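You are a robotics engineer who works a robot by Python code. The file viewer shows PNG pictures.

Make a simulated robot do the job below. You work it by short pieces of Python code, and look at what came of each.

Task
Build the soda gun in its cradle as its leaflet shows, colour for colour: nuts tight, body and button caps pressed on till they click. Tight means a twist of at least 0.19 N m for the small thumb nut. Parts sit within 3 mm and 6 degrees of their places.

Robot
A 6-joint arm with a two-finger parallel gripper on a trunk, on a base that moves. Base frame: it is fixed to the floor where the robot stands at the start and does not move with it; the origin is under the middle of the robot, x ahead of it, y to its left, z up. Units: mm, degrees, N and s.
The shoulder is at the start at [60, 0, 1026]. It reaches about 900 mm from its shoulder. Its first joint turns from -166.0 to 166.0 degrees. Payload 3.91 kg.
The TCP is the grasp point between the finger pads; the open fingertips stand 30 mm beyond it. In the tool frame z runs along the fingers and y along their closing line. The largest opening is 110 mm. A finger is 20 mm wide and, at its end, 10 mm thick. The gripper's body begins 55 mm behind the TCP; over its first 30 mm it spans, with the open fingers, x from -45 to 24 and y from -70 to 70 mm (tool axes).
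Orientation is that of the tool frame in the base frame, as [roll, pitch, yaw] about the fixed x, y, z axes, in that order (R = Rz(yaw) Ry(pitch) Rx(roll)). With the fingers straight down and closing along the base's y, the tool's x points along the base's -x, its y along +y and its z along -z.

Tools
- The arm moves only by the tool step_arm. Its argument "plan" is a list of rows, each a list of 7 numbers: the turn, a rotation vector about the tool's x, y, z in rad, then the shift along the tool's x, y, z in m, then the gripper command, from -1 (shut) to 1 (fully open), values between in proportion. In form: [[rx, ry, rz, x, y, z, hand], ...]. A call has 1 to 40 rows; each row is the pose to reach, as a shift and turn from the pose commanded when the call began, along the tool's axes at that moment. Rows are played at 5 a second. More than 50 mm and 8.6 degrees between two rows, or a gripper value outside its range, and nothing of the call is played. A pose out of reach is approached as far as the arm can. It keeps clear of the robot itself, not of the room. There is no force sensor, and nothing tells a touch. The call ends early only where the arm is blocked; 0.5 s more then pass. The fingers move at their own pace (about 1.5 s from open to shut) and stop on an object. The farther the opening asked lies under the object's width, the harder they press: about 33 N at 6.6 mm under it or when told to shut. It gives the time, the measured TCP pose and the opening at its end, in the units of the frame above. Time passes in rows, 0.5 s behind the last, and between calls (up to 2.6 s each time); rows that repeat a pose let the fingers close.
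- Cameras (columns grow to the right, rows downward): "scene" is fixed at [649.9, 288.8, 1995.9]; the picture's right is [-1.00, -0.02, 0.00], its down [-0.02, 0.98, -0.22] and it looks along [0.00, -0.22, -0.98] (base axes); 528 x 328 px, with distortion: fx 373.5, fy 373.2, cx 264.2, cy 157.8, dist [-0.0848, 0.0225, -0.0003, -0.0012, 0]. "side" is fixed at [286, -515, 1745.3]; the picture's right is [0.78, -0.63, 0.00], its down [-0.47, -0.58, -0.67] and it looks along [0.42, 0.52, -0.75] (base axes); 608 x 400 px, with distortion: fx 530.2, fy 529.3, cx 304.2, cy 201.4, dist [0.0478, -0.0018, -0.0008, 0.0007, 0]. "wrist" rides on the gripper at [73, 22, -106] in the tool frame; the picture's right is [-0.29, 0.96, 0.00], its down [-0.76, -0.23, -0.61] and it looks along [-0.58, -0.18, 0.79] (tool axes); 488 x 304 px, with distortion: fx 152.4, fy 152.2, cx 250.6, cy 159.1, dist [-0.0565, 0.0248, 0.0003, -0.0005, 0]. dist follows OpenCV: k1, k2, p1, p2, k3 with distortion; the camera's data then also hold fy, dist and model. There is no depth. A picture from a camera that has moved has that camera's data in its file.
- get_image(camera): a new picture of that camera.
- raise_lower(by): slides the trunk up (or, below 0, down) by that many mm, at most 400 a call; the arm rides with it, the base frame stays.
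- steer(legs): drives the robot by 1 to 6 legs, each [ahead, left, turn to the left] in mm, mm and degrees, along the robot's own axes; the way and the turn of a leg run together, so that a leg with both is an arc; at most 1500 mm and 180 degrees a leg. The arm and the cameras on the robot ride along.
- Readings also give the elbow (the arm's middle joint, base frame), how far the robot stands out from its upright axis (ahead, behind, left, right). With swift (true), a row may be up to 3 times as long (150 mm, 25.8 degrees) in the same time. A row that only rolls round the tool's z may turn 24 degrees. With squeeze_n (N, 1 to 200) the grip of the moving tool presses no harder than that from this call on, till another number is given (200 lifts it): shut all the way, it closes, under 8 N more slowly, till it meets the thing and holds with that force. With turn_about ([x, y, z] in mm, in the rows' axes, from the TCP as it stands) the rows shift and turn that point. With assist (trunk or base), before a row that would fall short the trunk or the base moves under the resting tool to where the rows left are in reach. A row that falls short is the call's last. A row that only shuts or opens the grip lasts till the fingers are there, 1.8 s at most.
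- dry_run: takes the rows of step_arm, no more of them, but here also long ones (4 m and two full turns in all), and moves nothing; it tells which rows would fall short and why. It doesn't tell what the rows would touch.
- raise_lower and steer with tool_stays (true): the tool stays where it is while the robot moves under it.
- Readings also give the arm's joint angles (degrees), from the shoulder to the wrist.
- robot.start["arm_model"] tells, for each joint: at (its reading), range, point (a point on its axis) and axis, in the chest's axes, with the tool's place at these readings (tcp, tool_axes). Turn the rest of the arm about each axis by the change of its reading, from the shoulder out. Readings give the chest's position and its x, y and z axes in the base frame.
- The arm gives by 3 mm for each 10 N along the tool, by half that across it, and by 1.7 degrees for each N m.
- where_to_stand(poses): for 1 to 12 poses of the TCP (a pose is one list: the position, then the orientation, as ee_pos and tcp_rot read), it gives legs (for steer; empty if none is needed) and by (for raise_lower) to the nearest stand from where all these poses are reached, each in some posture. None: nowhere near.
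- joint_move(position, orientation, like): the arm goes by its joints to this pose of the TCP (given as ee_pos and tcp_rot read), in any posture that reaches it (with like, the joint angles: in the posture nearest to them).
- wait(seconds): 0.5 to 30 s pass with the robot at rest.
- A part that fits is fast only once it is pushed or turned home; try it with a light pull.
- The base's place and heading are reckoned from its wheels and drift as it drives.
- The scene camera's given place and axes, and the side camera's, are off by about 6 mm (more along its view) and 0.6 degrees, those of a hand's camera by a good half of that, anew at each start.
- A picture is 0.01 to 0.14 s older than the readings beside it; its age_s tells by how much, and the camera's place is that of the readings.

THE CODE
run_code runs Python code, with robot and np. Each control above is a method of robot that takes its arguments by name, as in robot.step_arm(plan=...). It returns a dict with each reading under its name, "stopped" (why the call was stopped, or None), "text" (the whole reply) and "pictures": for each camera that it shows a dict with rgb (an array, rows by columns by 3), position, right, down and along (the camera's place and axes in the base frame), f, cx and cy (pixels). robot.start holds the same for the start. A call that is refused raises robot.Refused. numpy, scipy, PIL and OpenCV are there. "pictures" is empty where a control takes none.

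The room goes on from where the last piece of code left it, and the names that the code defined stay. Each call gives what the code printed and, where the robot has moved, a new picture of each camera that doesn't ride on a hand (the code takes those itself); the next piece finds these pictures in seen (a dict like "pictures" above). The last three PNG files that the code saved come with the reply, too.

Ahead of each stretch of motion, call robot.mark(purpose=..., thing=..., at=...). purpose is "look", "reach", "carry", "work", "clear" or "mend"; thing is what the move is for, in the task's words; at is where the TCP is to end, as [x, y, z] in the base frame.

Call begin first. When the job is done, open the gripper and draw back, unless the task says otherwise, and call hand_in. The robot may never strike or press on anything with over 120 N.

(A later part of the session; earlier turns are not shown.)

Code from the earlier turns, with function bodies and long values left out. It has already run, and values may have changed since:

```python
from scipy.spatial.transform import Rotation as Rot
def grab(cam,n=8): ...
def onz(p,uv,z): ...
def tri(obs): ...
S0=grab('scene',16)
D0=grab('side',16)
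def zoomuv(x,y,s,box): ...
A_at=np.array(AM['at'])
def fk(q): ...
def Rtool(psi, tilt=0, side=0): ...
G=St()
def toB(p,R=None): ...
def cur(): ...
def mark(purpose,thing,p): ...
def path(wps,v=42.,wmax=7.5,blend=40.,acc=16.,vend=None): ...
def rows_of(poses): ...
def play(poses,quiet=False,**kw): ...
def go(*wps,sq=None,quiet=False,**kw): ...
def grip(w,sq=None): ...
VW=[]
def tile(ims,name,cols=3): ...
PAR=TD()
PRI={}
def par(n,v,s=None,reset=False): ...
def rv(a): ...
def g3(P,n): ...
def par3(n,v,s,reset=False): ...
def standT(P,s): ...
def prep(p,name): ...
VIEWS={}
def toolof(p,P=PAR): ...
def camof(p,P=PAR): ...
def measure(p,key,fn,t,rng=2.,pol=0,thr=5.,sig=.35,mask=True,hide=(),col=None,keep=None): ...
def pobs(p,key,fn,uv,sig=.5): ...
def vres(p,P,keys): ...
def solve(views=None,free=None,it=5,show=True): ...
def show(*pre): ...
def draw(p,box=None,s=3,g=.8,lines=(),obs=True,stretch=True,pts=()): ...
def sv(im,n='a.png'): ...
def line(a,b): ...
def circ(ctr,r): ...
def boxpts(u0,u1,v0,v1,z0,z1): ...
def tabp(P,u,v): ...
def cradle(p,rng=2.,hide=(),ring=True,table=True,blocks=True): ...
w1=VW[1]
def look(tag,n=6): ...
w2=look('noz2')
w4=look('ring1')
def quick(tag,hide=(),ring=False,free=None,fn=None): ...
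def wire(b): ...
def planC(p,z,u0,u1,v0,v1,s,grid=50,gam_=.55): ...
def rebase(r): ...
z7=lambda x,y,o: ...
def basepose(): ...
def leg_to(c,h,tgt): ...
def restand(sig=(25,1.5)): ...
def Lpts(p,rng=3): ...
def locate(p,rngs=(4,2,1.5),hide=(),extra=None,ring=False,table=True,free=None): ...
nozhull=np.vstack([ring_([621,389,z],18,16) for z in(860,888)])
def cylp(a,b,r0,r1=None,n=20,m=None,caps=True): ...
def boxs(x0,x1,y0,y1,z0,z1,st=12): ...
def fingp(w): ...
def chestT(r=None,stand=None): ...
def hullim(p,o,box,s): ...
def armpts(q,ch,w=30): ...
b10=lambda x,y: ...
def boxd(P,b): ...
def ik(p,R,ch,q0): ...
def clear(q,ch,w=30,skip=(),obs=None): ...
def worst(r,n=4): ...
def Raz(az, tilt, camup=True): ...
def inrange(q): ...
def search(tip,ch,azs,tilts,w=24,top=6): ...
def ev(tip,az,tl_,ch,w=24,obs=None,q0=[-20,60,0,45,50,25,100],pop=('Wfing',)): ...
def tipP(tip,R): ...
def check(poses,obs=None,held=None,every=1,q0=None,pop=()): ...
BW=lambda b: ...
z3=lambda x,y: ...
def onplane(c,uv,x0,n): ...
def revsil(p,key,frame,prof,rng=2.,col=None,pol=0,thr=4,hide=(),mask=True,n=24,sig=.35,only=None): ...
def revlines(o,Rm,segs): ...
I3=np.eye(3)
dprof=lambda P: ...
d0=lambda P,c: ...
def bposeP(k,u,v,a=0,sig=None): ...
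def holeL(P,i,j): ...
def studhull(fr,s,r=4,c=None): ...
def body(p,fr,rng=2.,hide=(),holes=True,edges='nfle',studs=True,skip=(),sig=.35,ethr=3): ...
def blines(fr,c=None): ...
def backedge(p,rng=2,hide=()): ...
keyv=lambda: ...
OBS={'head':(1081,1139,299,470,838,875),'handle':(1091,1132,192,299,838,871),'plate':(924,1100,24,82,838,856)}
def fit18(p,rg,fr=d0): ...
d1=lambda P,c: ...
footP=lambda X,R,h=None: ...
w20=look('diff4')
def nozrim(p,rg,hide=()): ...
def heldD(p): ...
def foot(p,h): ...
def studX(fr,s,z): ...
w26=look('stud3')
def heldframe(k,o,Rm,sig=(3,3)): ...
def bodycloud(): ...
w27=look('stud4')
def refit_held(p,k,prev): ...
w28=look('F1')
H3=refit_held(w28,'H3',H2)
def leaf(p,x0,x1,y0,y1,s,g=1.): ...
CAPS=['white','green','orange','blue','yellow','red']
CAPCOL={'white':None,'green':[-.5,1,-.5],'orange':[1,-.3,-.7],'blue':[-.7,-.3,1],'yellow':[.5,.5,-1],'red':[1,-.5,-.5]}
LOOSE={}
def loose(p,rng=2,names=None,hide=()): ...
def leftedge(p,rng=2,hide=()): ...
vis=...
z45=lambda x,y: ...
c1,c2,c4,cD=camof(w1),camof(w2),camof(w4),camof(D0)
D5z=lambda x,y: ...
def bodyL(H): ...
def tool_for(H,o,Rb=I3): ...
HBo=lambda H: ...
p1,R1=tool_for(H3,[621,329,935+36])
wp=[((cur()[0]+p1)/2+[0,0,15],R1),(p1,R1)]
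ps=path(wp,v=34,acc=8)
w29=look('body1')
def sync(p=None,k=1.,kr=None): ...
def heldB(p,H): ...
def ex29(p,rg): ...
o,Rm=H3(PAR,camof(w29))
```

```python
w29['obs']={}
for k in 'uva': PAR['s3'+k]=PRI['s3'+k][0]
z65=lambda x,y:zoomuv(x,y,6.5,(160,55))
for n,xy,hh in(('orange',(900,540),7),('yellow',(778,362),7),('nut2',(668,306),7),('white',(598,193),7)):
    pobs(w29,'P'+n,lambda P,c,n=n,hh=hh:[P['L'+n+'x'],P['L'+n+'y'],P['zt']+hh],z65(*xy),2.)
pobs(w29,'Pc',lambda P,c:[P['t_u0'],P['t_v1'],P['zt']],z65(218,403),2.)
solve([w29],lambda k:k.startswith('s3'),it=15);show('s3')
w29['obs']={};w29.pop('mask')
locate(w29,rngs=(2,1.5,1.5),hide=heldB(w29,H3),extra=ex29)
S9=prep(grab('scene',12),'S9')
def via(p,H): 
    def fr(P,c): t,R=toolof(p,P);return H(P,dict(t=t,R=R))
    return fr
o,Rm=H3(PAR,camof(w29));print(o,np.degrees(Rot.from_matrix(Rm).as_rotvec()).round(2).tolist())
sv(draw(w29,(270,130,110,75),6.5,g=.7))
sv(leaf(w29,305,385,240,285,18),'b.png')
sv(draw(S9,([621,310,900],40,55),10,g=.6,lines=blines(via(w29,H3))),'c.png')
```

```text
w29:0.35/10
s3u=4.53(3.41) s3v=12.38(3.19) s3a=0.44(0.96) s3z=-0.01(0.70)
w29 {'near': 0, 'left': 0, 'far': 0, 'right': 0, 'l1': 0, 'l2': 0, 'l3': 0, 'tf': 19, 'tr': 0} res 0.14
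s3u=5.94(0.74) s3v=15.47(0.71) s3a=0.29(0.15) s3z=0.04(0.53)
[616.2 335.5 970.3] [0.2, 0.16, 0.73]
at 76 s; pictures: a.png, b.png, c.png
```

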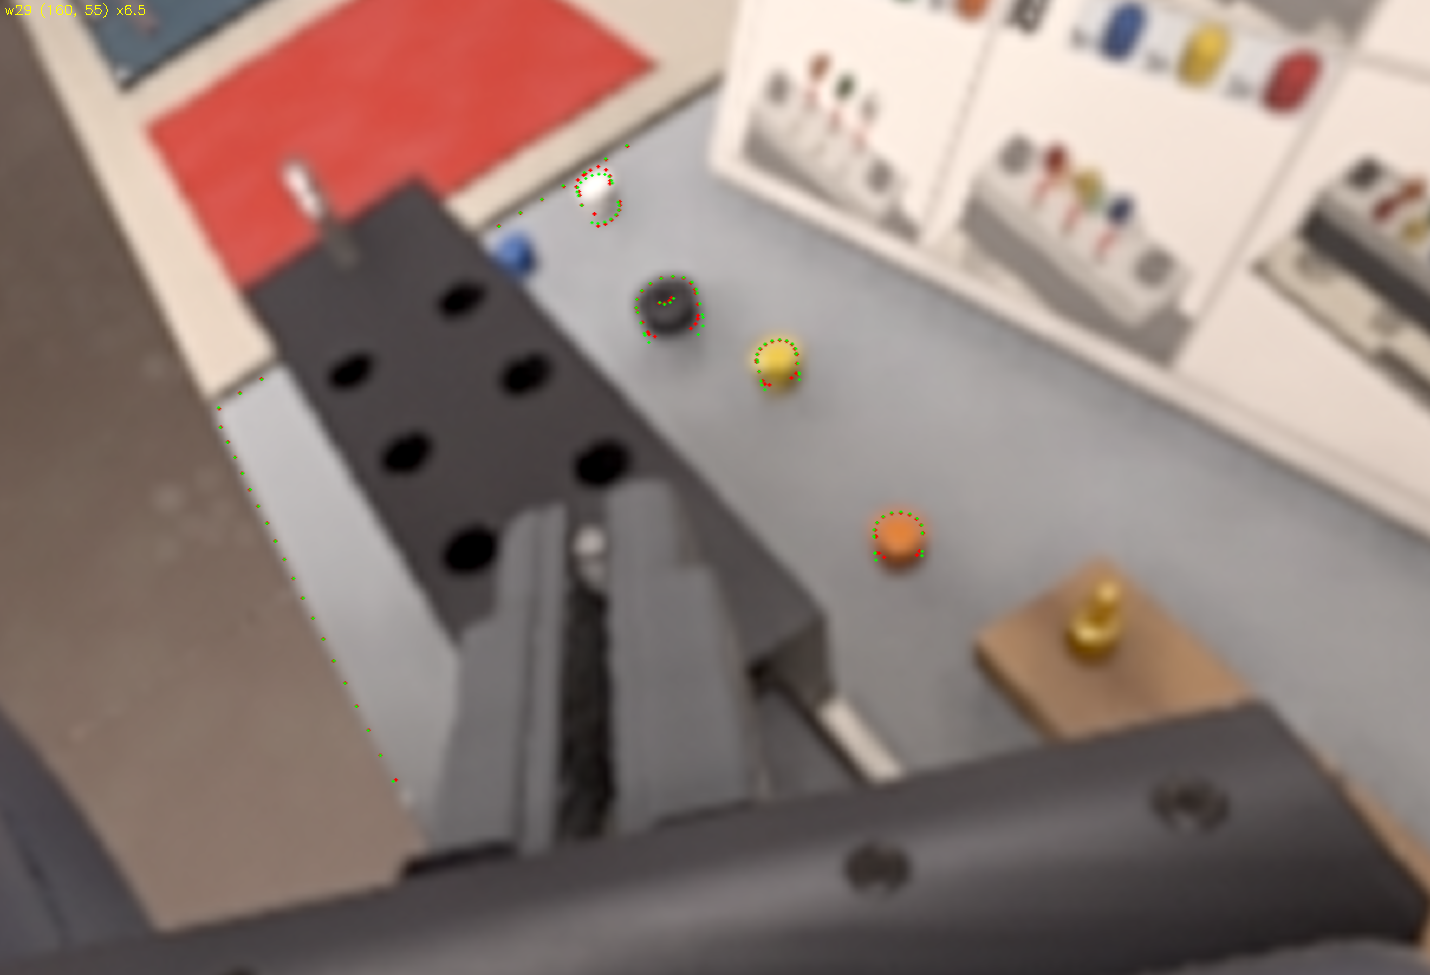

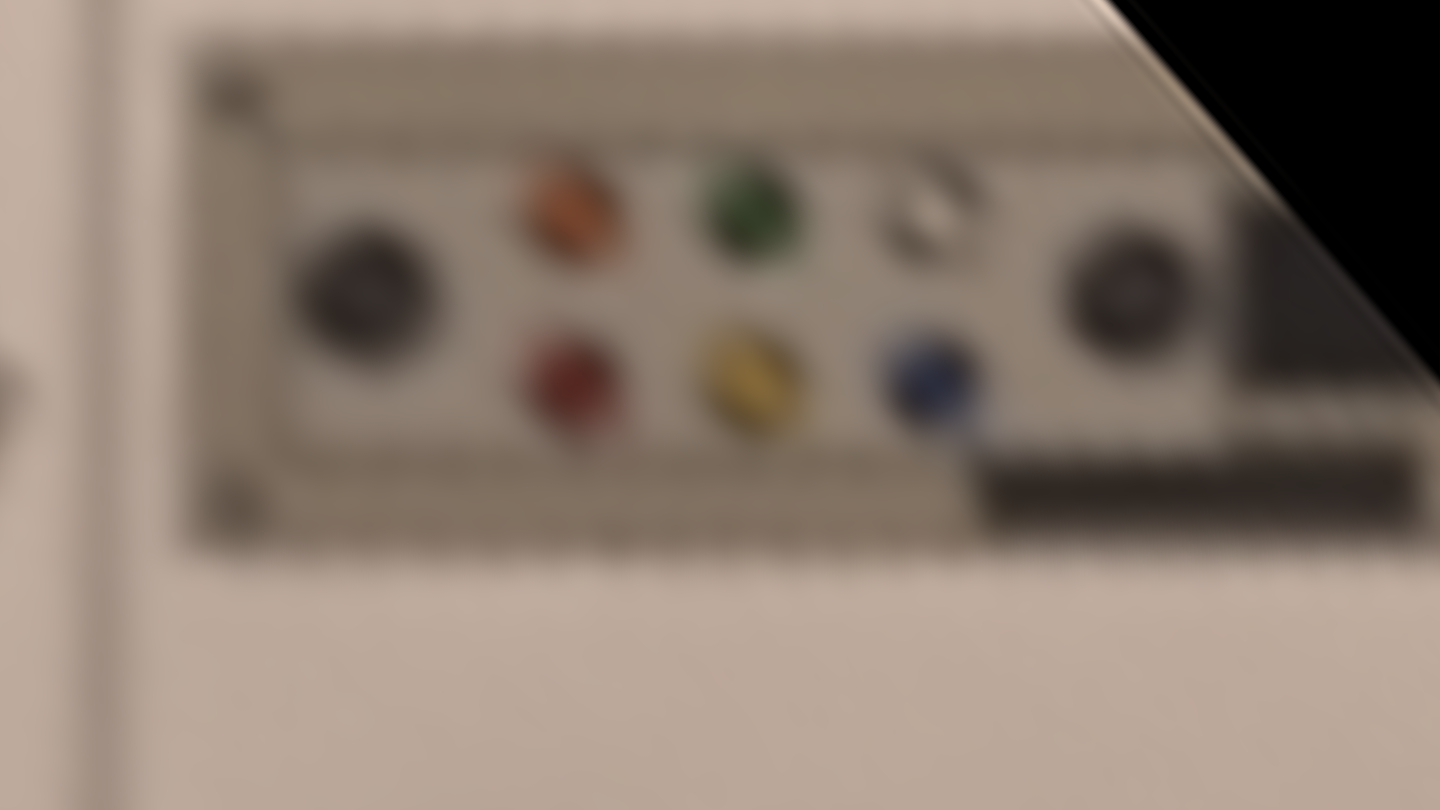

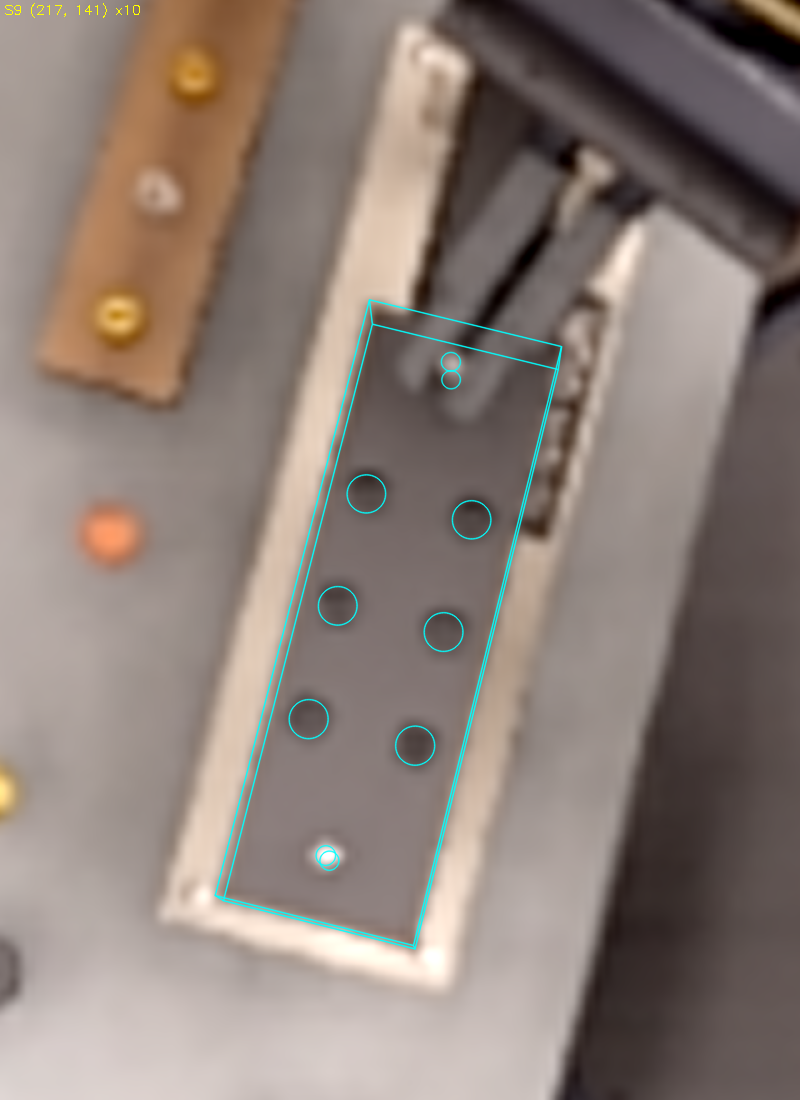

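```python
par('b_sy',68,.05,True);par('b_y0',0,.1,True)
def both(p,S,H,k):
    """locate view p and the held body, with the overhead picture S"""
    for rg in(2.5,1.5):
        hb_=heldB(p,H);cradle(p,rg,hide=hb_+[nozhull],ring=False);loose(p,rg,['white','yellow','orange','nut2','blue'],hide=hb_);leftedge(p,rg,hb_);body(p,H,1.5,studs=False)
        body(S,via(p,H),1.5,edges='nfl',studs=False,sig=.4,hide=[fingp(p['w'])@toolof(p)[1].T+toolof(p)[0]],ethr=8)
        vs=[v for v in VIEWS.values() if v.get('stand')==G.stand]
        solve(vs+[S],lambda a:a.startswith((k,f's{G.stand}')) or any(a.startswith((v['name']+'t',v['name']+'r')) for v in vs),show=False)
    o,Rm=H(PAR,camof(p));print(p['name'],'res %.2f %.2f'%tuple(np.median(abs(vres(v,PAR,list(v['obs'])))) for v in(p,S)),'centre',o.round(2).tolist(),'rot',np.degrees(Rot.from_matrix(Rm).as_rotvec()).round(2).tolist(),'socket',(o+Rm@[0,60,-36]).round(2).tolist(),'fork',(o+Rm@[0,-160,-36]).round(2).tolist());show(k)
for k in 'xyz':
    par('H3r'+k,PAR['H3r'+k]*0,.3);par('H3t'+k,0,.5)
both(w29,S9,H3,'H3');solve(keyv(),it=2);show('np','b_','zt','he')
both(w29,S9,H3,'H3')
sync(w29,k=.8)
p2,R2=tool_for(H3,[PAR['np_u'],PAR['np_v']-60,898+36])
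go((p2+[0,0,22],R2),(p2,R2),v=14,acc=6,blend=10)
w30=look('body2');S10=prep(grab('scene',12),'S10')
H4=heldframe('H4',*bodyL(H3),sig=(.4,.3));both(w30,S10,H4,'H4')
tile([draw(w30,(250,130,70,60),6,g=.7),draw(S10,([621,310,900],40,55),7,g=.6)],'a.png',2)
```

```text
w29 res 0.15 0.29 centre [615.79, 335.75, 970.74] rot [-0.02, 0.32, 0.51] socket [615.05, 395.73, 934.72] fork [617.0, 175.74, 934.79]
H3tx=0.04(0.09) H3ty=0.24(0.26) H3tz=0.06(0.24) H3rx=-0.12(0.17) H3ry=-0.06(0.24) H3rz=-0.00(0.13)
S0:0.14/613 D0:0.15/545 w1:0.13/224 w0:0.12/33 w2:0.13/191 w3:0.11/128 w4:0.16/358 w5:0.13/251 w13:0.13/241 S2:0.19/24 D2:0.06/24 w15:0.14/120 w16:0.25/371 w17:0.19/241 w18:0.10/157 w19:0.10/130 w20:0.13/211 w21:0.18/195 w22:0.18/198 w23:0.07/45 w24:0.15/151 w25:0.08/96 w29:0.14/227 S9:0.27/116
hetx=5.68(0.24) hety=-0.12(0.13) hetz=-4.98(0.43) herx=0.24(0.05) hery=0.12(0.04) herz=-0.15(0.04) zt=839.68(0.52) np_u=621.02(0.20) np_v=388.76(0.27) np_z=887.36(0.65) b_r=285.00(0.00) b_z=200.00(0.00) b_hw=27.71(0.08) b_hl=85.20(0.19) b_h=36.13(0.44) b_px=15.04(0.05) b_py=32.11(0.08) b_y0=0.15(0.08) b_sy=68.01(0.05) b_sh=27.71(0.25) b_sr=2.53(0.15) b_hr=5.38(0.03)
w29 res 0.14 0.27 centre [615.87, 335.61, 970.68] rot [-0.01, 0.33, 0.53] socket [615.1, 395.6, 934.67] fork [617.15, 175.61, 934.69]
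H3tx=0.01(0.09) H3ty=0.11(0.26) H3tz=0.02(0.24) H3rx=-0.12(0.17) H3ry=-0.06(0.24) H3rz=0.01(0.13)
true-cmd [1.1, -3.6, -0.96] rot [0.17, 0.13, 0.44]
t 77.5 meas [612.1 242.3 961.2] err [-1.  -0.3 -0.2] rot [-0.08, -0.04, 0.08] w 5.2 q [67, 54, 0, 121, 59, 68, 4] 
w30 res 0.15 0.27 centre [620.27, 328.28, 933.95] rot [0.18, -0.04, 0.12] socket [620.17, 388.39, 898.14] fork [620.63, 168.39, 897.46]
H4tx=0.05(0.09) H4ty=0.20(0.22) H4tz=-0.17(0.21) H4rx=0.32(0.19) H4ry=0.03(0.25) H4rz=0.05(0.14)
at 78 s; pictures: scene, side, a.png
```

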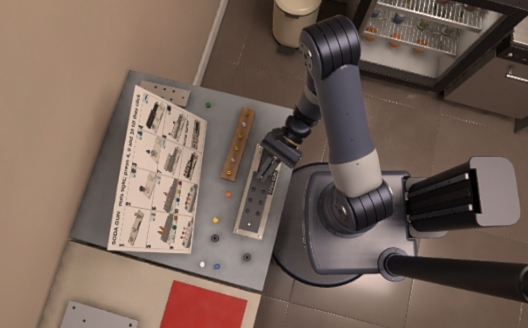

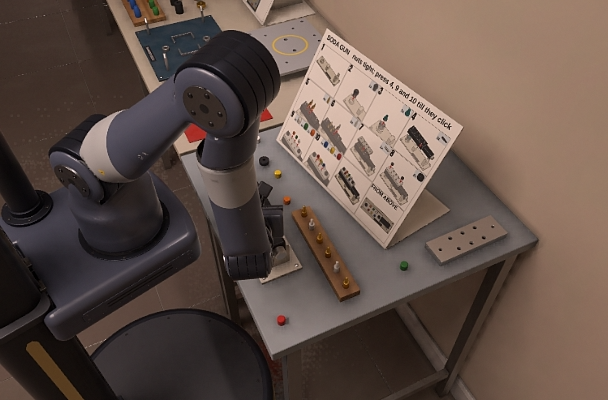

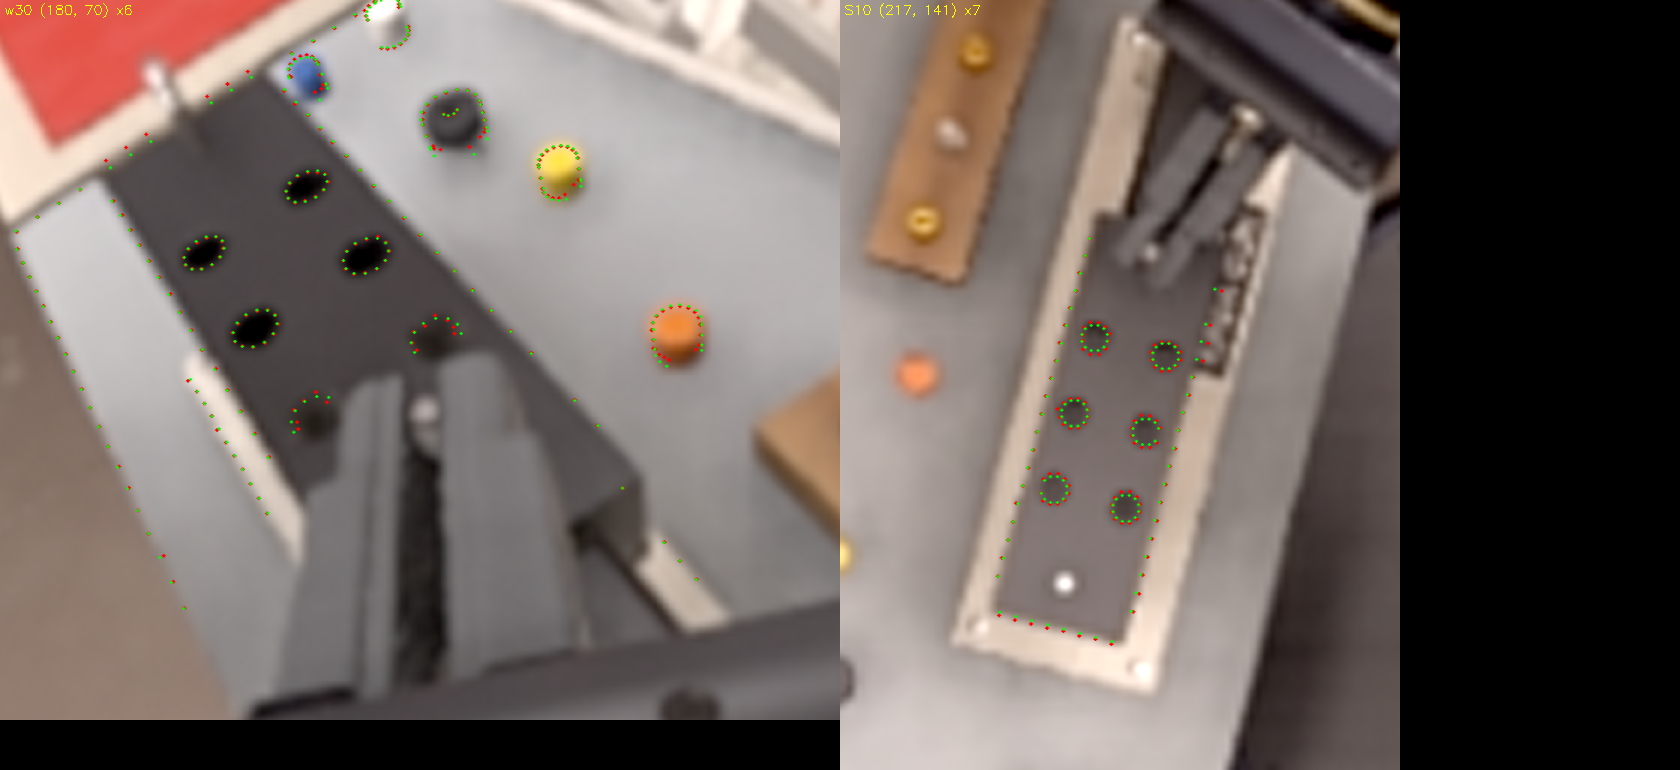

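```python
sync(w30,k=1,kr=.6)
p3,R3=tool_for(H4,[PAR['np_u'],PAR['np_v']-60,883.3+36.1])
play([(p3+[0,0,z],R3,0) for z in(11,7.5,5,2.5,0)])
w31=look('body3');S11=prep(grab('scene',12),'S11')
H5=heldframe('H5',*bodyL(H4),sig=(1,1.5));both(w31,S11,H5,'H5')
t,R=toolof(w31);print('tool rot',np.degrees(Rot.from_matrix(R@cur()[1].T).as_rotvec()).round(2),t-cur()[0])
tile([draw(w31,(250,130,70,60),6,g=.7),draw(S11,([621,310,900],40,55),7,g=.6)],'a.png',2)
```

```text
true-cmd [-1.15, -0.48, 0.23] rot [-0.14, -0.08, 0.05]
t 78.8 meas [613.4 241.9 948.5] err [ 0.4 -0.7  1.1] rot [1.12, -0.0, 0.17] w 5.2 q [67, 58, 0, 120, 60, 68, 2] 
w31 res 0.14 0.25 centre [621.5, 329.44, 922.0] rot [1.28, 0.04, 0.04] socket [621.43, 390.22, 887.35] fork [621.57, 170.28, 882.44]
H5tx=0.18(0.10) H5ty=0.65(0.29) H5tz=-0.27(0.29) H5rx=0.21(0.24) H5ry=0.11(0.44) H5rz=-0.10(0.17)
tool rot [ 1.1 -0.1  0.1] [ 0.5 -0.5  1.2]
at 79 s; pictures: scene, side, a.png
```

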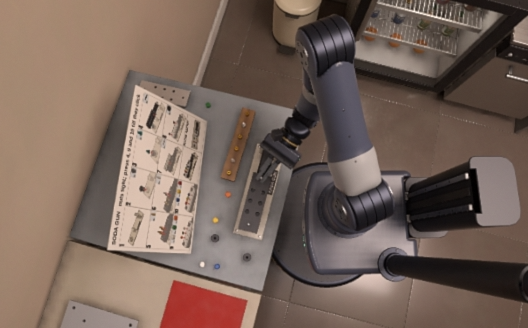

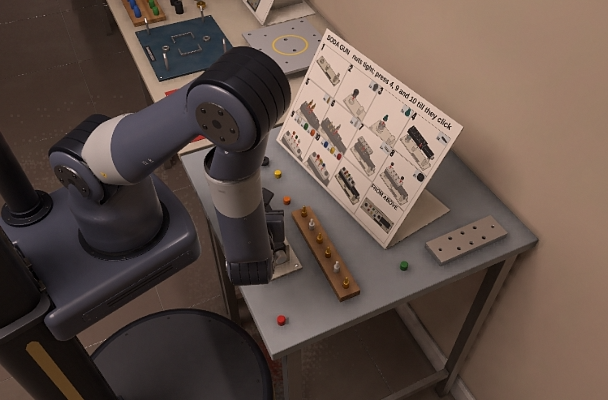

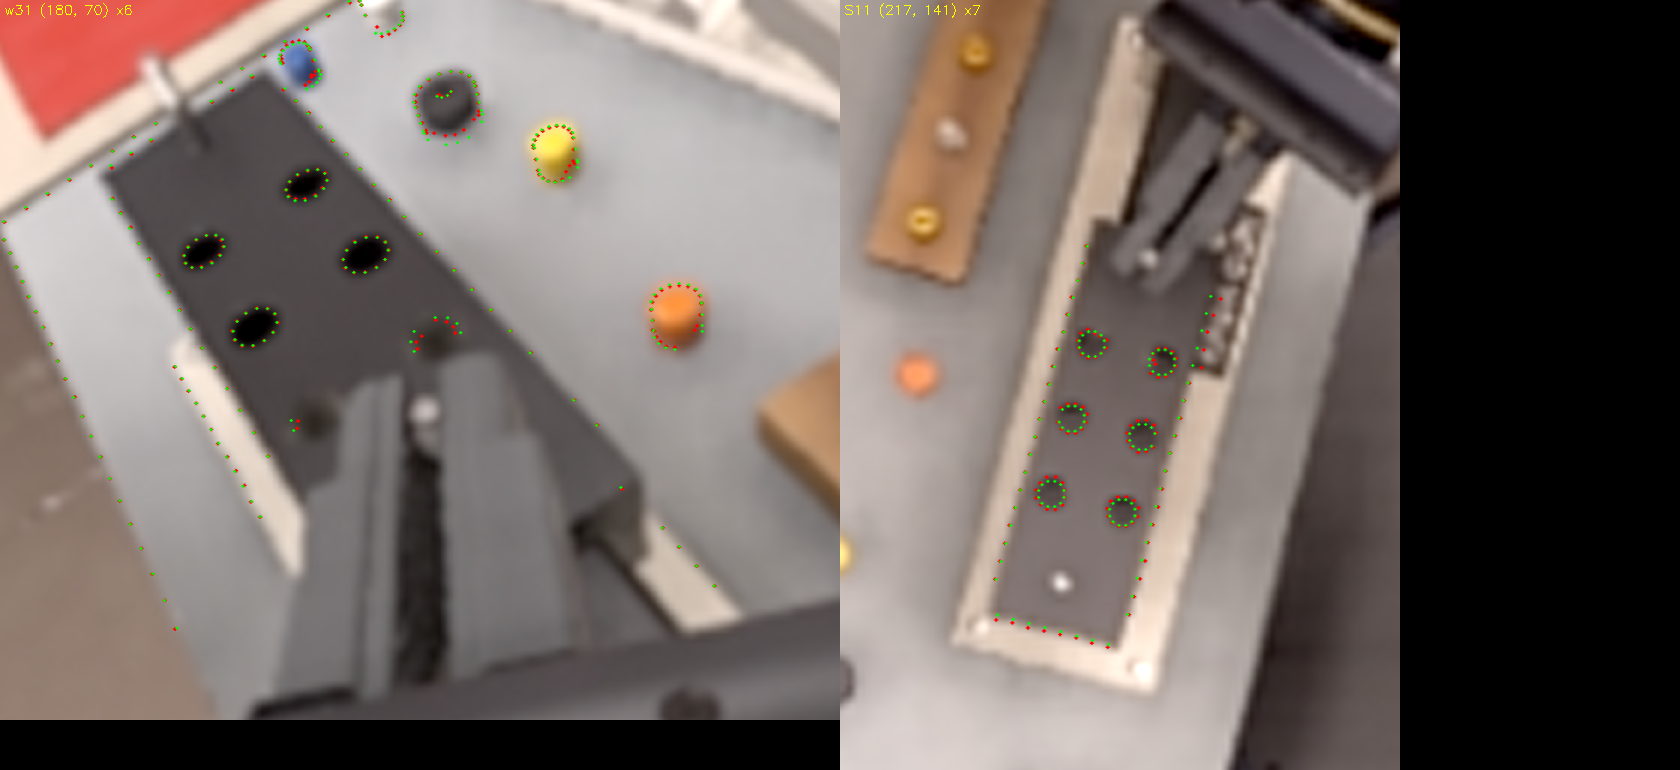

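```python
x,R=cur()
play([(x+[-.1,-.8,.3],R,0),(x+[-.1,-1.5,.5],R,0),(x+[-.1,-2.1,.5],R,0)])
def bcheck(tag,Hp,k):
    p=look(tag);S=prep(grab('scene',12),'S%d'%(100+p['id']));H=heldframe(k,*bodyL(Hp),sig=(.6,1.));both(p,S,H,k)
    t,R=toolof(p);print('tool rot',np.degrees(Rot.from_matrix(R@cur()[1].T).as_rotvec()).round(2).tolist(),t-cur()[0]);return p,S,H
w32,S_,H6=bcheck('body4',H5,'H6')
```

```text
t 79.4 meas [613.5 241.7 948.6] err [0.6 1.2 0.7] rot [1.01, 0.0, 0.08] w 5.2 q [67, 58, 0, 120, 60, 68, 2] 
w32 res 0.15 0.26 centre [621.51, 329.14, 922.0] rot [1.34, -0.14, -0.07] socket [621.67, 389.96, 887.42] fork [621.4, 170.03, 882.26]
H6tx=-0.03(0.10) H6ty=0.10(0.26) H6tz=0.13(0.25) H6rx=0.12(0.22) H6ry=-0.20(0.41) H6rz=-0.09(0.17)
tool rot [1.01, -0.05, 0.11] [0.6 1.2 0.7]
at 79 s; pictures: scene, side
```

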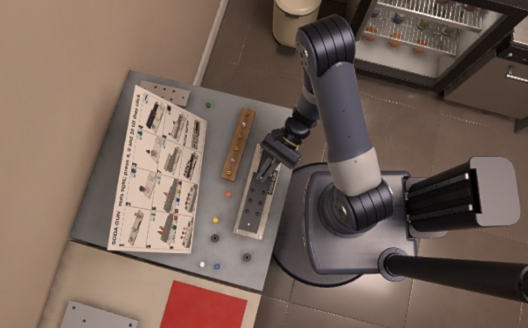

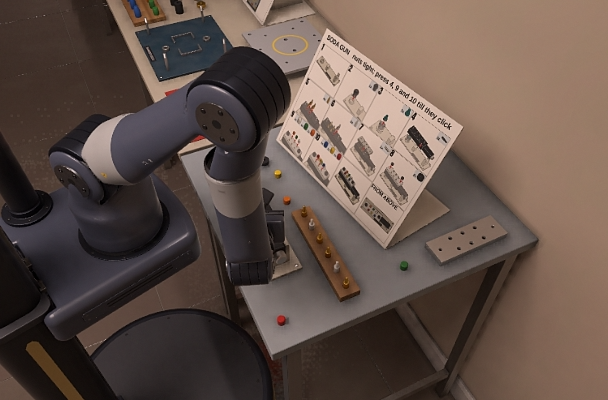

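```python
x,R=cur()
play([(x+[-.3,-.8,.2],R,0),(x+[-.5,-1.5,.3],R,0)])
w33,S_,H7=bcheck('body5',H6,'H7')
```

```text
t 80.1 meas [613.3 238.9 948.4] err [ 0.9 -0.1  0.2] rot [0.79, 0.01, 0.1] w 5.2 q [68, 58, 0, 119, 60, 68, 3] 
w33 res 0.13 0.26 centre [621.49, 326.52, 921.85] rot [1.08, -0.1, -0.1] socket [621.66, 387.19, 886.99] fork [621.27, 167.23, 882.84]
H7tx=0.08(0.09) H7ty=0.19(0.25) H7tz=0.50(0.25) H7rx=-0.00(0.20) H7ry=0.01(0.39) H7rz=-0.04(0.16)
tool rot [0.75, -0.01, 0.11] [1.  0.  0.1]
at 80 s; pictures: scene, side
```

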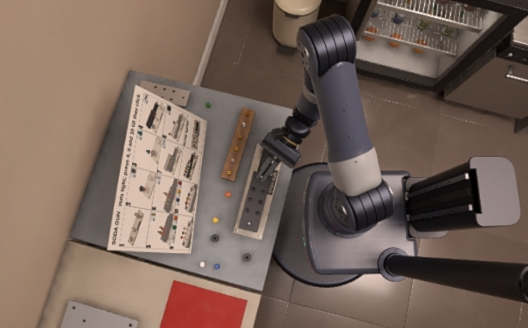

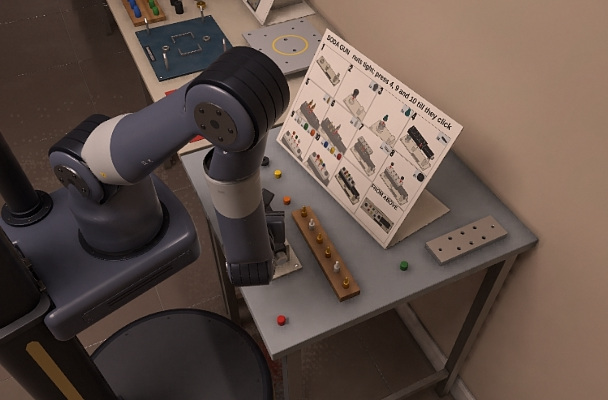

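```python
def sockpose(H,X,pitch):
    Rb=rv([-pitch,0,0]);return tool_for(H,np.array(X,float)-Rb@[0,60,-36.1],Rb)
mark('mend','body',cur()[0])
nu,nv=PAR['np_u'],PAR['np_v']
pa,Ra=sockpose(H7,[nu-.5,nv+1.4,889.8],4.2)
x,R=cur()
go((x+[0,0,5.5],R),(pa,Ra),v=9,wmax=2.5,acc=6,blend=3)
w34,S_,H8=bcheck('body6',H7,'H8')
```

```text
t 81.3 meas [614.3 250.  964.1] err [ 1.7  1.8 -0.6] rot [0.15, -0.14, -0.37] w 5.1 q [65, 51, 0, 124, 62, 64, 3] 
w34 res 0.12 0.23 centre [622.0, 334.01, 930.16] rot [-3.97, -0.26, -0.19] socket [622.36, 391.37, 890.09] fork [621.6, 171.9, 905.34]
H8tx=0.08(0.10) H8ty=-0.35(0.26) H8tz=0.17(0.26) H8rx=0.11(0.21) H8ry=-0.13(0.39) H8rz=-0.02(0.16)
tool rot [0.12, -0.13, -0.17] [ 1.1  1.3 -0.4]
at 81 s; pictures: scene, side
```

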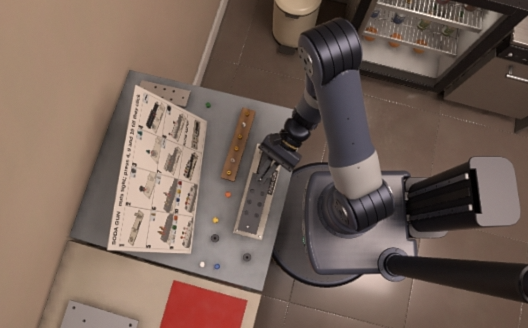

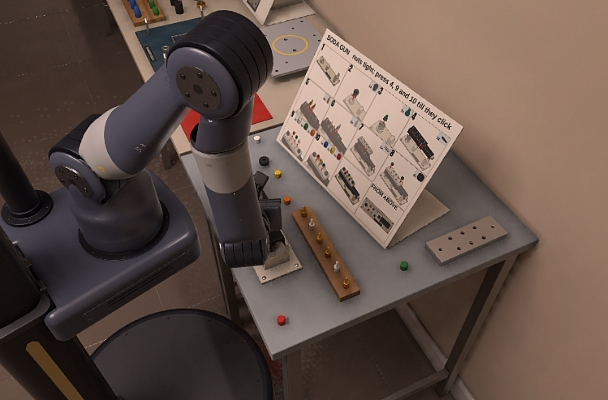

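```python
I6=[0,1,3,4,5,6]
def jerr(p,prevq):
    A,b=standT(PAR,p['stand']);t,R=toolof(p);c=A@p['cmd'][0]+b;Rc=A@p['cmd'][1]
    chs={0:([0.3,0.2,1026],0),2:([376.2,-392.0,1145.7],.47),3:([358.9,183.6,1145.8],1.03)}[p['stand']]
    Rch=A@rv([0,0,chs[1]]);tq,Rq,pp,ax=fk(p['q']);J=np.array([np.r_[Rch@np.cross(ax[i],tq-pp[i]),Rch@ax[i]] for i in I6]).T
    e=np.r_[t-c,Rot.from_matrix(R@Rc.T).as_rotvec()]
    return e,np.degrees(np.linalg.solve(J,e))
for a,b_ in[(0,1),(1,2),(2,3),(3,4),(4,5),(6,7),(16,17),(17,18),(18,19),(19,20),(20,21),(21,22),(22,23),(23,24),(24,25),(29,30),(33,34)]:
    p_=VW[b_];q0=VW[a].get('q',A_at);e,dq=jerr(p_,q0)
    print(p_['name'],'move',np.round((np.array(p_['q'])-q0)[I6],1).tolist(),'| e',e[:3].round(1).tolist(),np.degrees(e[3:]).round(2).tolist(),'| dq',dq.round(2).tolist())
```

```text
w1 move [-40.7, 53.3, -39.3, -0.1, -14.2, 53.9] | e [-0.6, -2.5, 0.4] [-0.11, -0.18, 0.2] | dq [0.19, -0.27, 0.42, -0.13, -0.32, -0.36]
w2 move [0.0, 2.9, 3.6, -0.1, -6.2, 0.5] | e [-0.7, -1.4, -0.1] [-0.24, 0.13, -0.14] | dq [0.05, -0.04, 0.1, -0.23, 0.1, 0.16]
w3 move [0.1, 2.0, 1.3, 0.0, -3.4, 0.0] | e [-1.4, -1.5, 2.0] [-0.24, -0.03, -0.08] | dq [0.05, -0.4, 0.4, -0.26, -0.01, 0.14]
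w4 move [-27.5, 13.8, -37.3, 0.0, 23.5, 27.4] | e [0.7, 1.2, 0.5] [-0.28, -0.09, -0.02] | dq [-0.14, 0.49, -1.06, -0.29, 0.64, 0.15]
w5 move [0.1, -0.1, 5.4, 0.0, -5.3, -0.1] | e [1.4, 0.3, -0.5] [-0.29, -0.05, 0.01] | dq [-0.04, 0.5, -0.91, -0.27, 0.53, 0.04]
w7 move [-0.1, -0.5, 0.3, 0.4, 0.6, -0.1] | e [0.5, -0.3, 0.2] [-0.3, -0.01, -0.01] | dq [-0.04, 0.23, -0.49, -0.26, 0.43, 0.07]
w17 move [52.0, 45.7, -14.8, 87.3, -63.5, 11.8] | e [0.9, -1.0, -1.2] [0.02, 0.12, -0.02] | dq [0.16, 0.17, -0.16, -0.43, 0.16, 0.38]
w18 move [-1.8, 13.4, -19.0, -30.0, 0.5, 31.6] | e [0.9, 0.6, -0.8] [-0.33, 0.1, 0.03] | dq [-0.05, 0.22, -0.52, -2.93, 0.17, 2.83]
w19 move [0.1, 0.1, -0.2, 1.1, 0.3, -0.9] | e [1.1, 1.0, -0.8] [0.06, 0.3, -0.01] | dq [0.03, 0.29, -0.63, -1.76, 0.43, 1.95]
w20 move [-38.1, -15.5, 17.3, 10.0, 19.4, -31.9] | e [0.4, -0.8, 3.0] [0.01, -0.09, -0.11] | dq [0.03, -0.45, 0.26, -0.3, -0.05, 0.34]
w21 move [-2.0, 6.1, -6.4, -0.2, -1.2, 1.7] | e [-0.4, -0.4, -0.7] [-0.07, -0.03, -0.07] | dq [-0.06, 0.01, 0.1, 0.05, -0.14, 0.0]
w22 move [0.0, 0.6, -0.3, 0.8, -0.2, -0.9] | e [-1.1, -0.1, -0.3] [0.01, -0.03, -0.13] | dq [-0.14, -0.04, 0.16, 0.26, -0.26, -0.11]
w23 move [0.1, 1.0, -0.4, 0.9, -0.1, -1.0] | e [-0.9, 0.3, -1.0] [-0.03, 0.03, -0.1] | dq [-0.12, 0.12, -0.03, 0.16, -0.16, 0.01]
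w24 move [39.9, 12.8, -15.6, 39.2, 3.4, -27.7] | e [-0.6, 1.2, -1.5] [-0.02, 0.24, -0.18] | dq [-0.17, 0.16, -0.12, 0.15, -0.24, 0.19]
w25 move [-5.3, 10.2, -21.0, -14.0, -6.5, 19.3] | e [0.0, 1.5, -1.2] [-0.03, 0.09, 0.03] | dq [-0.09, 0.37, -0.65, -0.67, -0.07, 0.82]
w30 move [0.6, 7.7, -2.9, 1.6, -2.6, -4.9] | e [-1.0, -0.5, 0.2] [-0.11, -0.06, 0.06] | dq [0.2, -0.1, 0.08, -0.23, -0.05, -0.09]
w34 move [-2.4, -6.4, 4.4, 2.3, -3.9, -0.1] | e [1.1, 1.6, -0.4] [0.12, -0.13, -0.19] | dq [-0.28, 0.21, 0.13, 0.66, -0.04, -0.4]
at 81 s; pictures: none, as the robot has not moved
```

```python
sync(w34,k=1,kr=1)
pa,Ra=sockpose(H8,[nu,nv+1.5,888.8],4.3);pb,_=sockpose(H8,[nu,nv+1.5,885.6],4.3)
play([(pa,Ra,0),((pa+pb)/2,Ra,0),(pb,Ra,0)])
w35,S_,H9=bcheck('body7',H8,'H9')
```

```text
true-cmd [1.06, 1.64, -0.43] rot [0.12, -0.13, -0.19]
t 82.2 meas [613.1 248.  960.8] err [-0.1 -0.9  0.1] rot [0.19, -0.12, 0.21] w 5.3 q [65, 52, 0, 123, 61, 64, 2] 
w35 res 0.14 0.19 centre [620.57, 332.06, 925.58] rot [-4.12, -0.19, 0.27] socket [620.42, 389.32, 885.37] fork [621.42, 169.89, 901.16]
H9tx=0.00(0.10) H9ty=0.08(0.26) H9tz=-0.08(0.25) H9rx=0.04(0.21) H9ry=-0.00(0.40) H9rz=-0.03(0.17)
tool rot [0.15, -0.17, 0.3] [-0.1 -1.3 -0.7]
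at 82 s; pictures: scene, side
```

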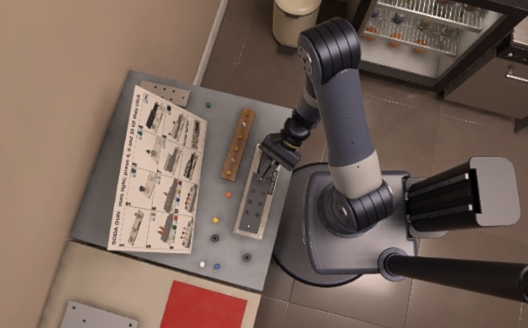

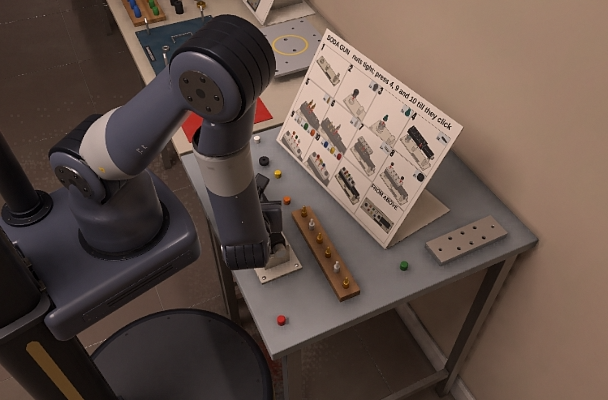

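```python
sync(w35,k=.7,kr=.5)
mark('carry','body',sockpose(H9,[620.7,389.1,880],0)[0])
seq=[(4.2,884.8),(3.4,884.3),(2.4,883.8),(1.4,883.2),(.6,882.4),(.3,881.3)]
play([(*sockpose(H9,[620.7,389.1,z],a),0) for a,z in seq])
w36,S_,H10=bcheck('body8',H9,'Ha')
```

```text
true-cmd [-0.12, -1.24, -0.62] rot [0.15, -0.17, 0.3]
t 83.8 meas [612.9 241.  946.8] err [ 0.1 -1.8  0.4] rot [0.66, -0.04, -0.3] w 5.3 q [67, 57, 0, 120, 60, 67, 2] 
w36 res 0.16 0.25 centre [620.63, 328.7, 917.99] rot [0.13, -0.39, 0.4] socket [620.45, 388.77, 882.12] fork [622.0, 168.78, 881.64]
Hatx=-0.25(0.10) Haty=0.26(0.25) Hatz=-0.56(0.25) Harx=0.03(0.22) Hary=-0.42(0.41) Harz=0.60(0.16)
tool rot [0.4, 0.04, -0.2] [-0.1 -1.   0.2]
at 84 s; pictures: scene, side
```

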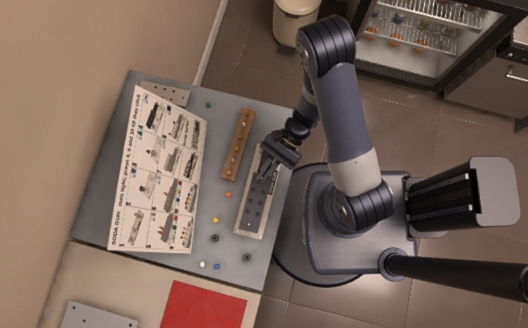

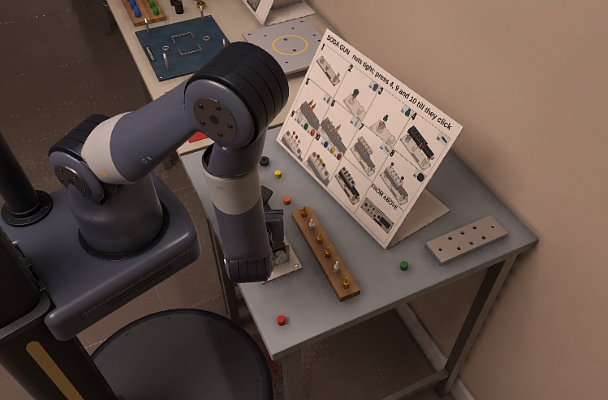

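```python
OBS.pop('noz',None);OBS.update(head=(593,649,244,414,880,918),handle=(601,641,137,244,880,914),s1=(618,624,394,400,918,946),s2=(618,624,258,264,918,946))
def chestbox(q=None):
    Rc,tc=chestT();return boxs(-100,182,-115,178,-270,-163,15)@Rc.T+tc,cylp([60,0,-165],[60,0,60],70)@Rc.T+tc
_clear=clear
def clear(q,ch,w=30,skip=(),obs=None):
    r=_clear(q,ch,w,skip,obs);o=armpts(q,ch,w);Rc,tc=ch
    for k in('cam','palm','flange','wrist','fing','block'):
        L=(o[k]-tc)@Rc;r['C'+k]=min(boxd(L,(-100,182,-115,178,-270,-163)),np.maximum(np.hypot(L[:,0]-60,L[:,1])-75,L[:,2]-65).min())
    return r
x,R=cur()
Rp=Rtool(90,30);Pp=tipP([621,380,887],Rp)
wp=[(x+[-2,-10,32],R,26),([618,285,1015],Raz(78,30),50),([621,385,1010],Rtool(88,14),74),(Pp-Rp[:,2]*42,Rp,74)]
ps=path(wp,blend=45,v=44,wmax=8.2);check(ps,pop=('s2fing',))
print(robot.dry_run(plan=rows_of(ps))['text'])
mark('clear','body',x+[0,0,32]);grip(18)
mark('reach','body',Pp)
ps=path(wp,blend=45,v=44,wmax=8.2);play(ps)
w37=look('press1')
sv(draw(w37,None,3.2,g=.7,obs=False,lines=[boxpts(576,666,139,428.5,847,847)[[0,2,6,4,0]]]+BW(OBS['head'])))
```

```text
16 rows; max dq 20 qmin [-28.0, 16.0, 0.0, 112.0, -28.0, 34.0, 3.0] qmax [68.0, 55.0, 0.0, 129.0, 59.0, 69.0, 155.0] end [-28.0, 41.0, 0.0, 112.0, -28.0, 52.0, 155.0]
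   headfing:9@15 Cpalm:12@0 handlefing:23@0 handleblock:31@0 s1fing:34@13 handlepalm:42@0 forkblock:44@0
every row is in reach
t 84.5 meas [612.1 242.6 946.7] err [-0.8 -0.1  0.3] rot [-0.01, -0.07, -0.34] w 18.4 q [67, 57, 0, 121, 60, 66, 2] 
t 88.7 meas [619.7 414.3 951.8] err [-1.3 -1.7  2.5] rot [0.1, 0.09, -0.22] w 74.4 q [-28, 40, 0, 113, -28, 52, 155]
at 89 s; pictures: scene, side, a.png
```

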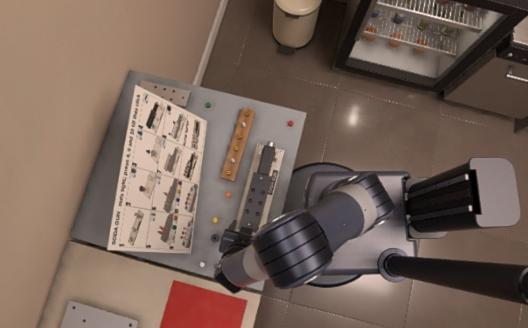

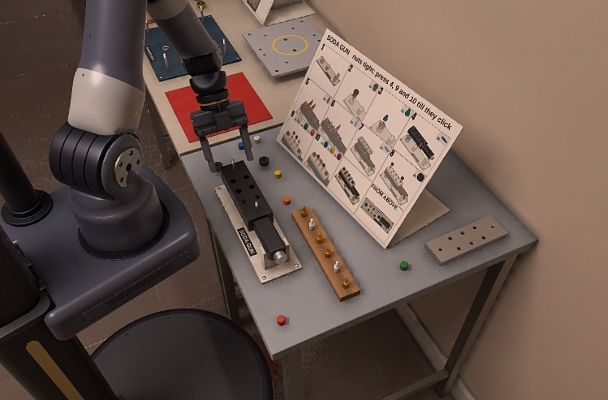

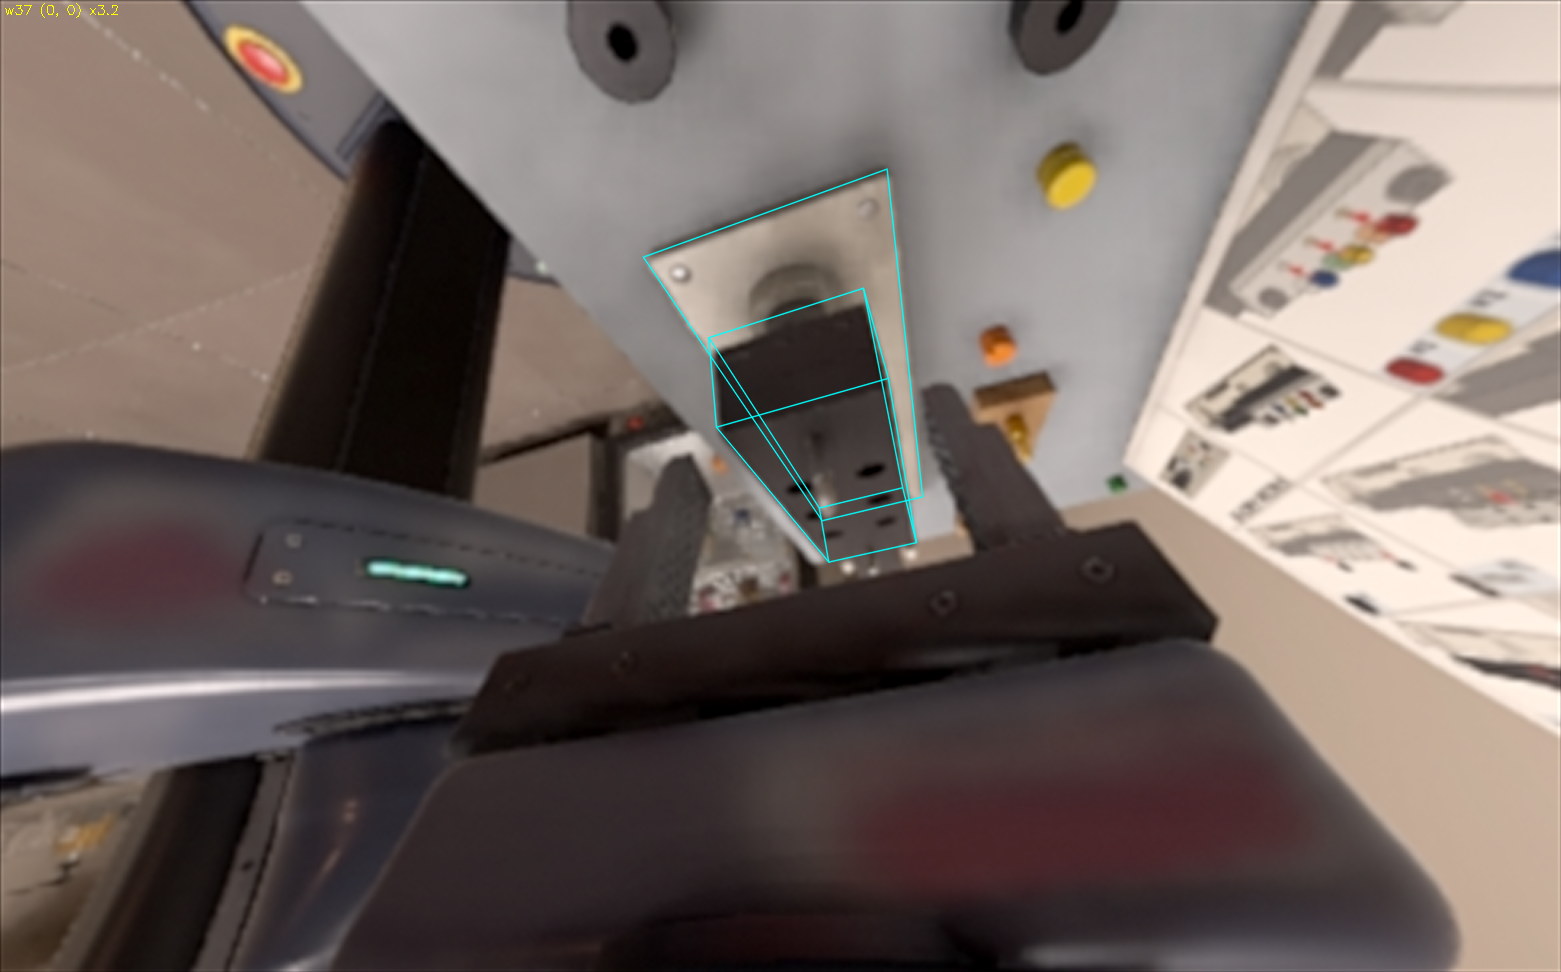

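```python
def freeframe(k,o,sig=(3,2),r=(0,0,0)):
    par3(k+'t',o,sig[0],True);par3(k+'r',r,sig[1],True)
    return lambda P,c:(g3(P,k+'t'),rv(g3(P,k+'r')))
def bline(p,fr,key,a,b,N,rng=2,pol=0,thr=3,hide=(),sig=.45):
    def fn(P,c,t):
        o,Rm=fr(P,c);D=np.array([P['b_hw'],P['b_hl'],P['b_h']]);A,Bb=np.array(a)*D,np.array(b)*D
        return (A[None]+(Bb-A)[None]*t[:,None])@Rm.T+o
    return measure(p,key,fn,np.linspace(.08,.92,N),rng,pol,thr,sig,hide=hide)
def bhull(fr,extra=0):
    o,Rm=fr(PAR,None);return [boxpts(-28,28,-85,85,-36,extra)@Rm.T+o,boxpts(-20,20,-192,-85,-36,-3)@Rm.T+o]
def standfree(extra=()):
    vs=[v for v in VIEWS.values() if v.get('stand')==G.stand and v['obs']]
    return vs,lambda a:a.startswith(tuple(extra)+(f's{G.stand}',)) or any(a.startswith((v['name']+'t',v['name']+'r')) for v in vs[-4:])
def armhide(q=None,w=None): return list(armpts(q or G.last['joint angles'],chestT(),w or G.last['grip_width']).values())
def rep(fr,k=''):
    o,Rm=fr(PAR,None);print(k,'centre',o.round(2).tolist(),'rot',np.degrees(Rot.from_matrix(Rm).as_rotvec()).round(2).tolist(),'socket',(o+Rm@[0,60,-36]).round(2).tolist(),'fork',(o+Rm@[0,-160,-36]).round(2).tolist())
def frontfit(p,fr,k,others=(),rngs=(3,2,1.5)):
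    for rg in rngs:
        hb_=bhull(fr)+[nozhull]
        cradle(p,rg,hide=hb_);loose(p,rg,['yellow','orange','nut1','nut2'],hide=hb_)
        body(p,fr,min(rg,2),studs=False,edges='nfl');bline(p,fr,'bbot',(-1,1,-1),(1,1,-1),10,rg)
        for v in others: body(v,fr,1.5,studs=False,edges='nfle' if v['cam']=='D' else 'nf',hide=armhide(),sig=.4)
        vs,f=standfree([k]);solve(vs[-4:]+list(others),f,show=False)
    rep(fr,p['name']+' res %.2f'%np.median(abs(vres(p,PAR,list(p['obs'])))))
B1=freeframe('B1',[620.7,328.8,918],r=(.7,0,0))
D10=prep(grab('side',10),'D10');S12=prep(grab('scene',10),'S12')
frontfit(w37,B1,'B1',[D10,S12])
tile([draw(w37,(250,120,50,55),7,g=.5),draw(D10,([621,300,900],50,55),7,g=.5)],'a.png',2)
```

```text
w37 res 0.22 centre [620.98, 328.65, 918.47] rot [0.16, 0.26, 0.27] socket [620.54, 388.75, 882.64] fork [621.56, 168.75, 882.04]
at 89 s; pictures: a.png
```

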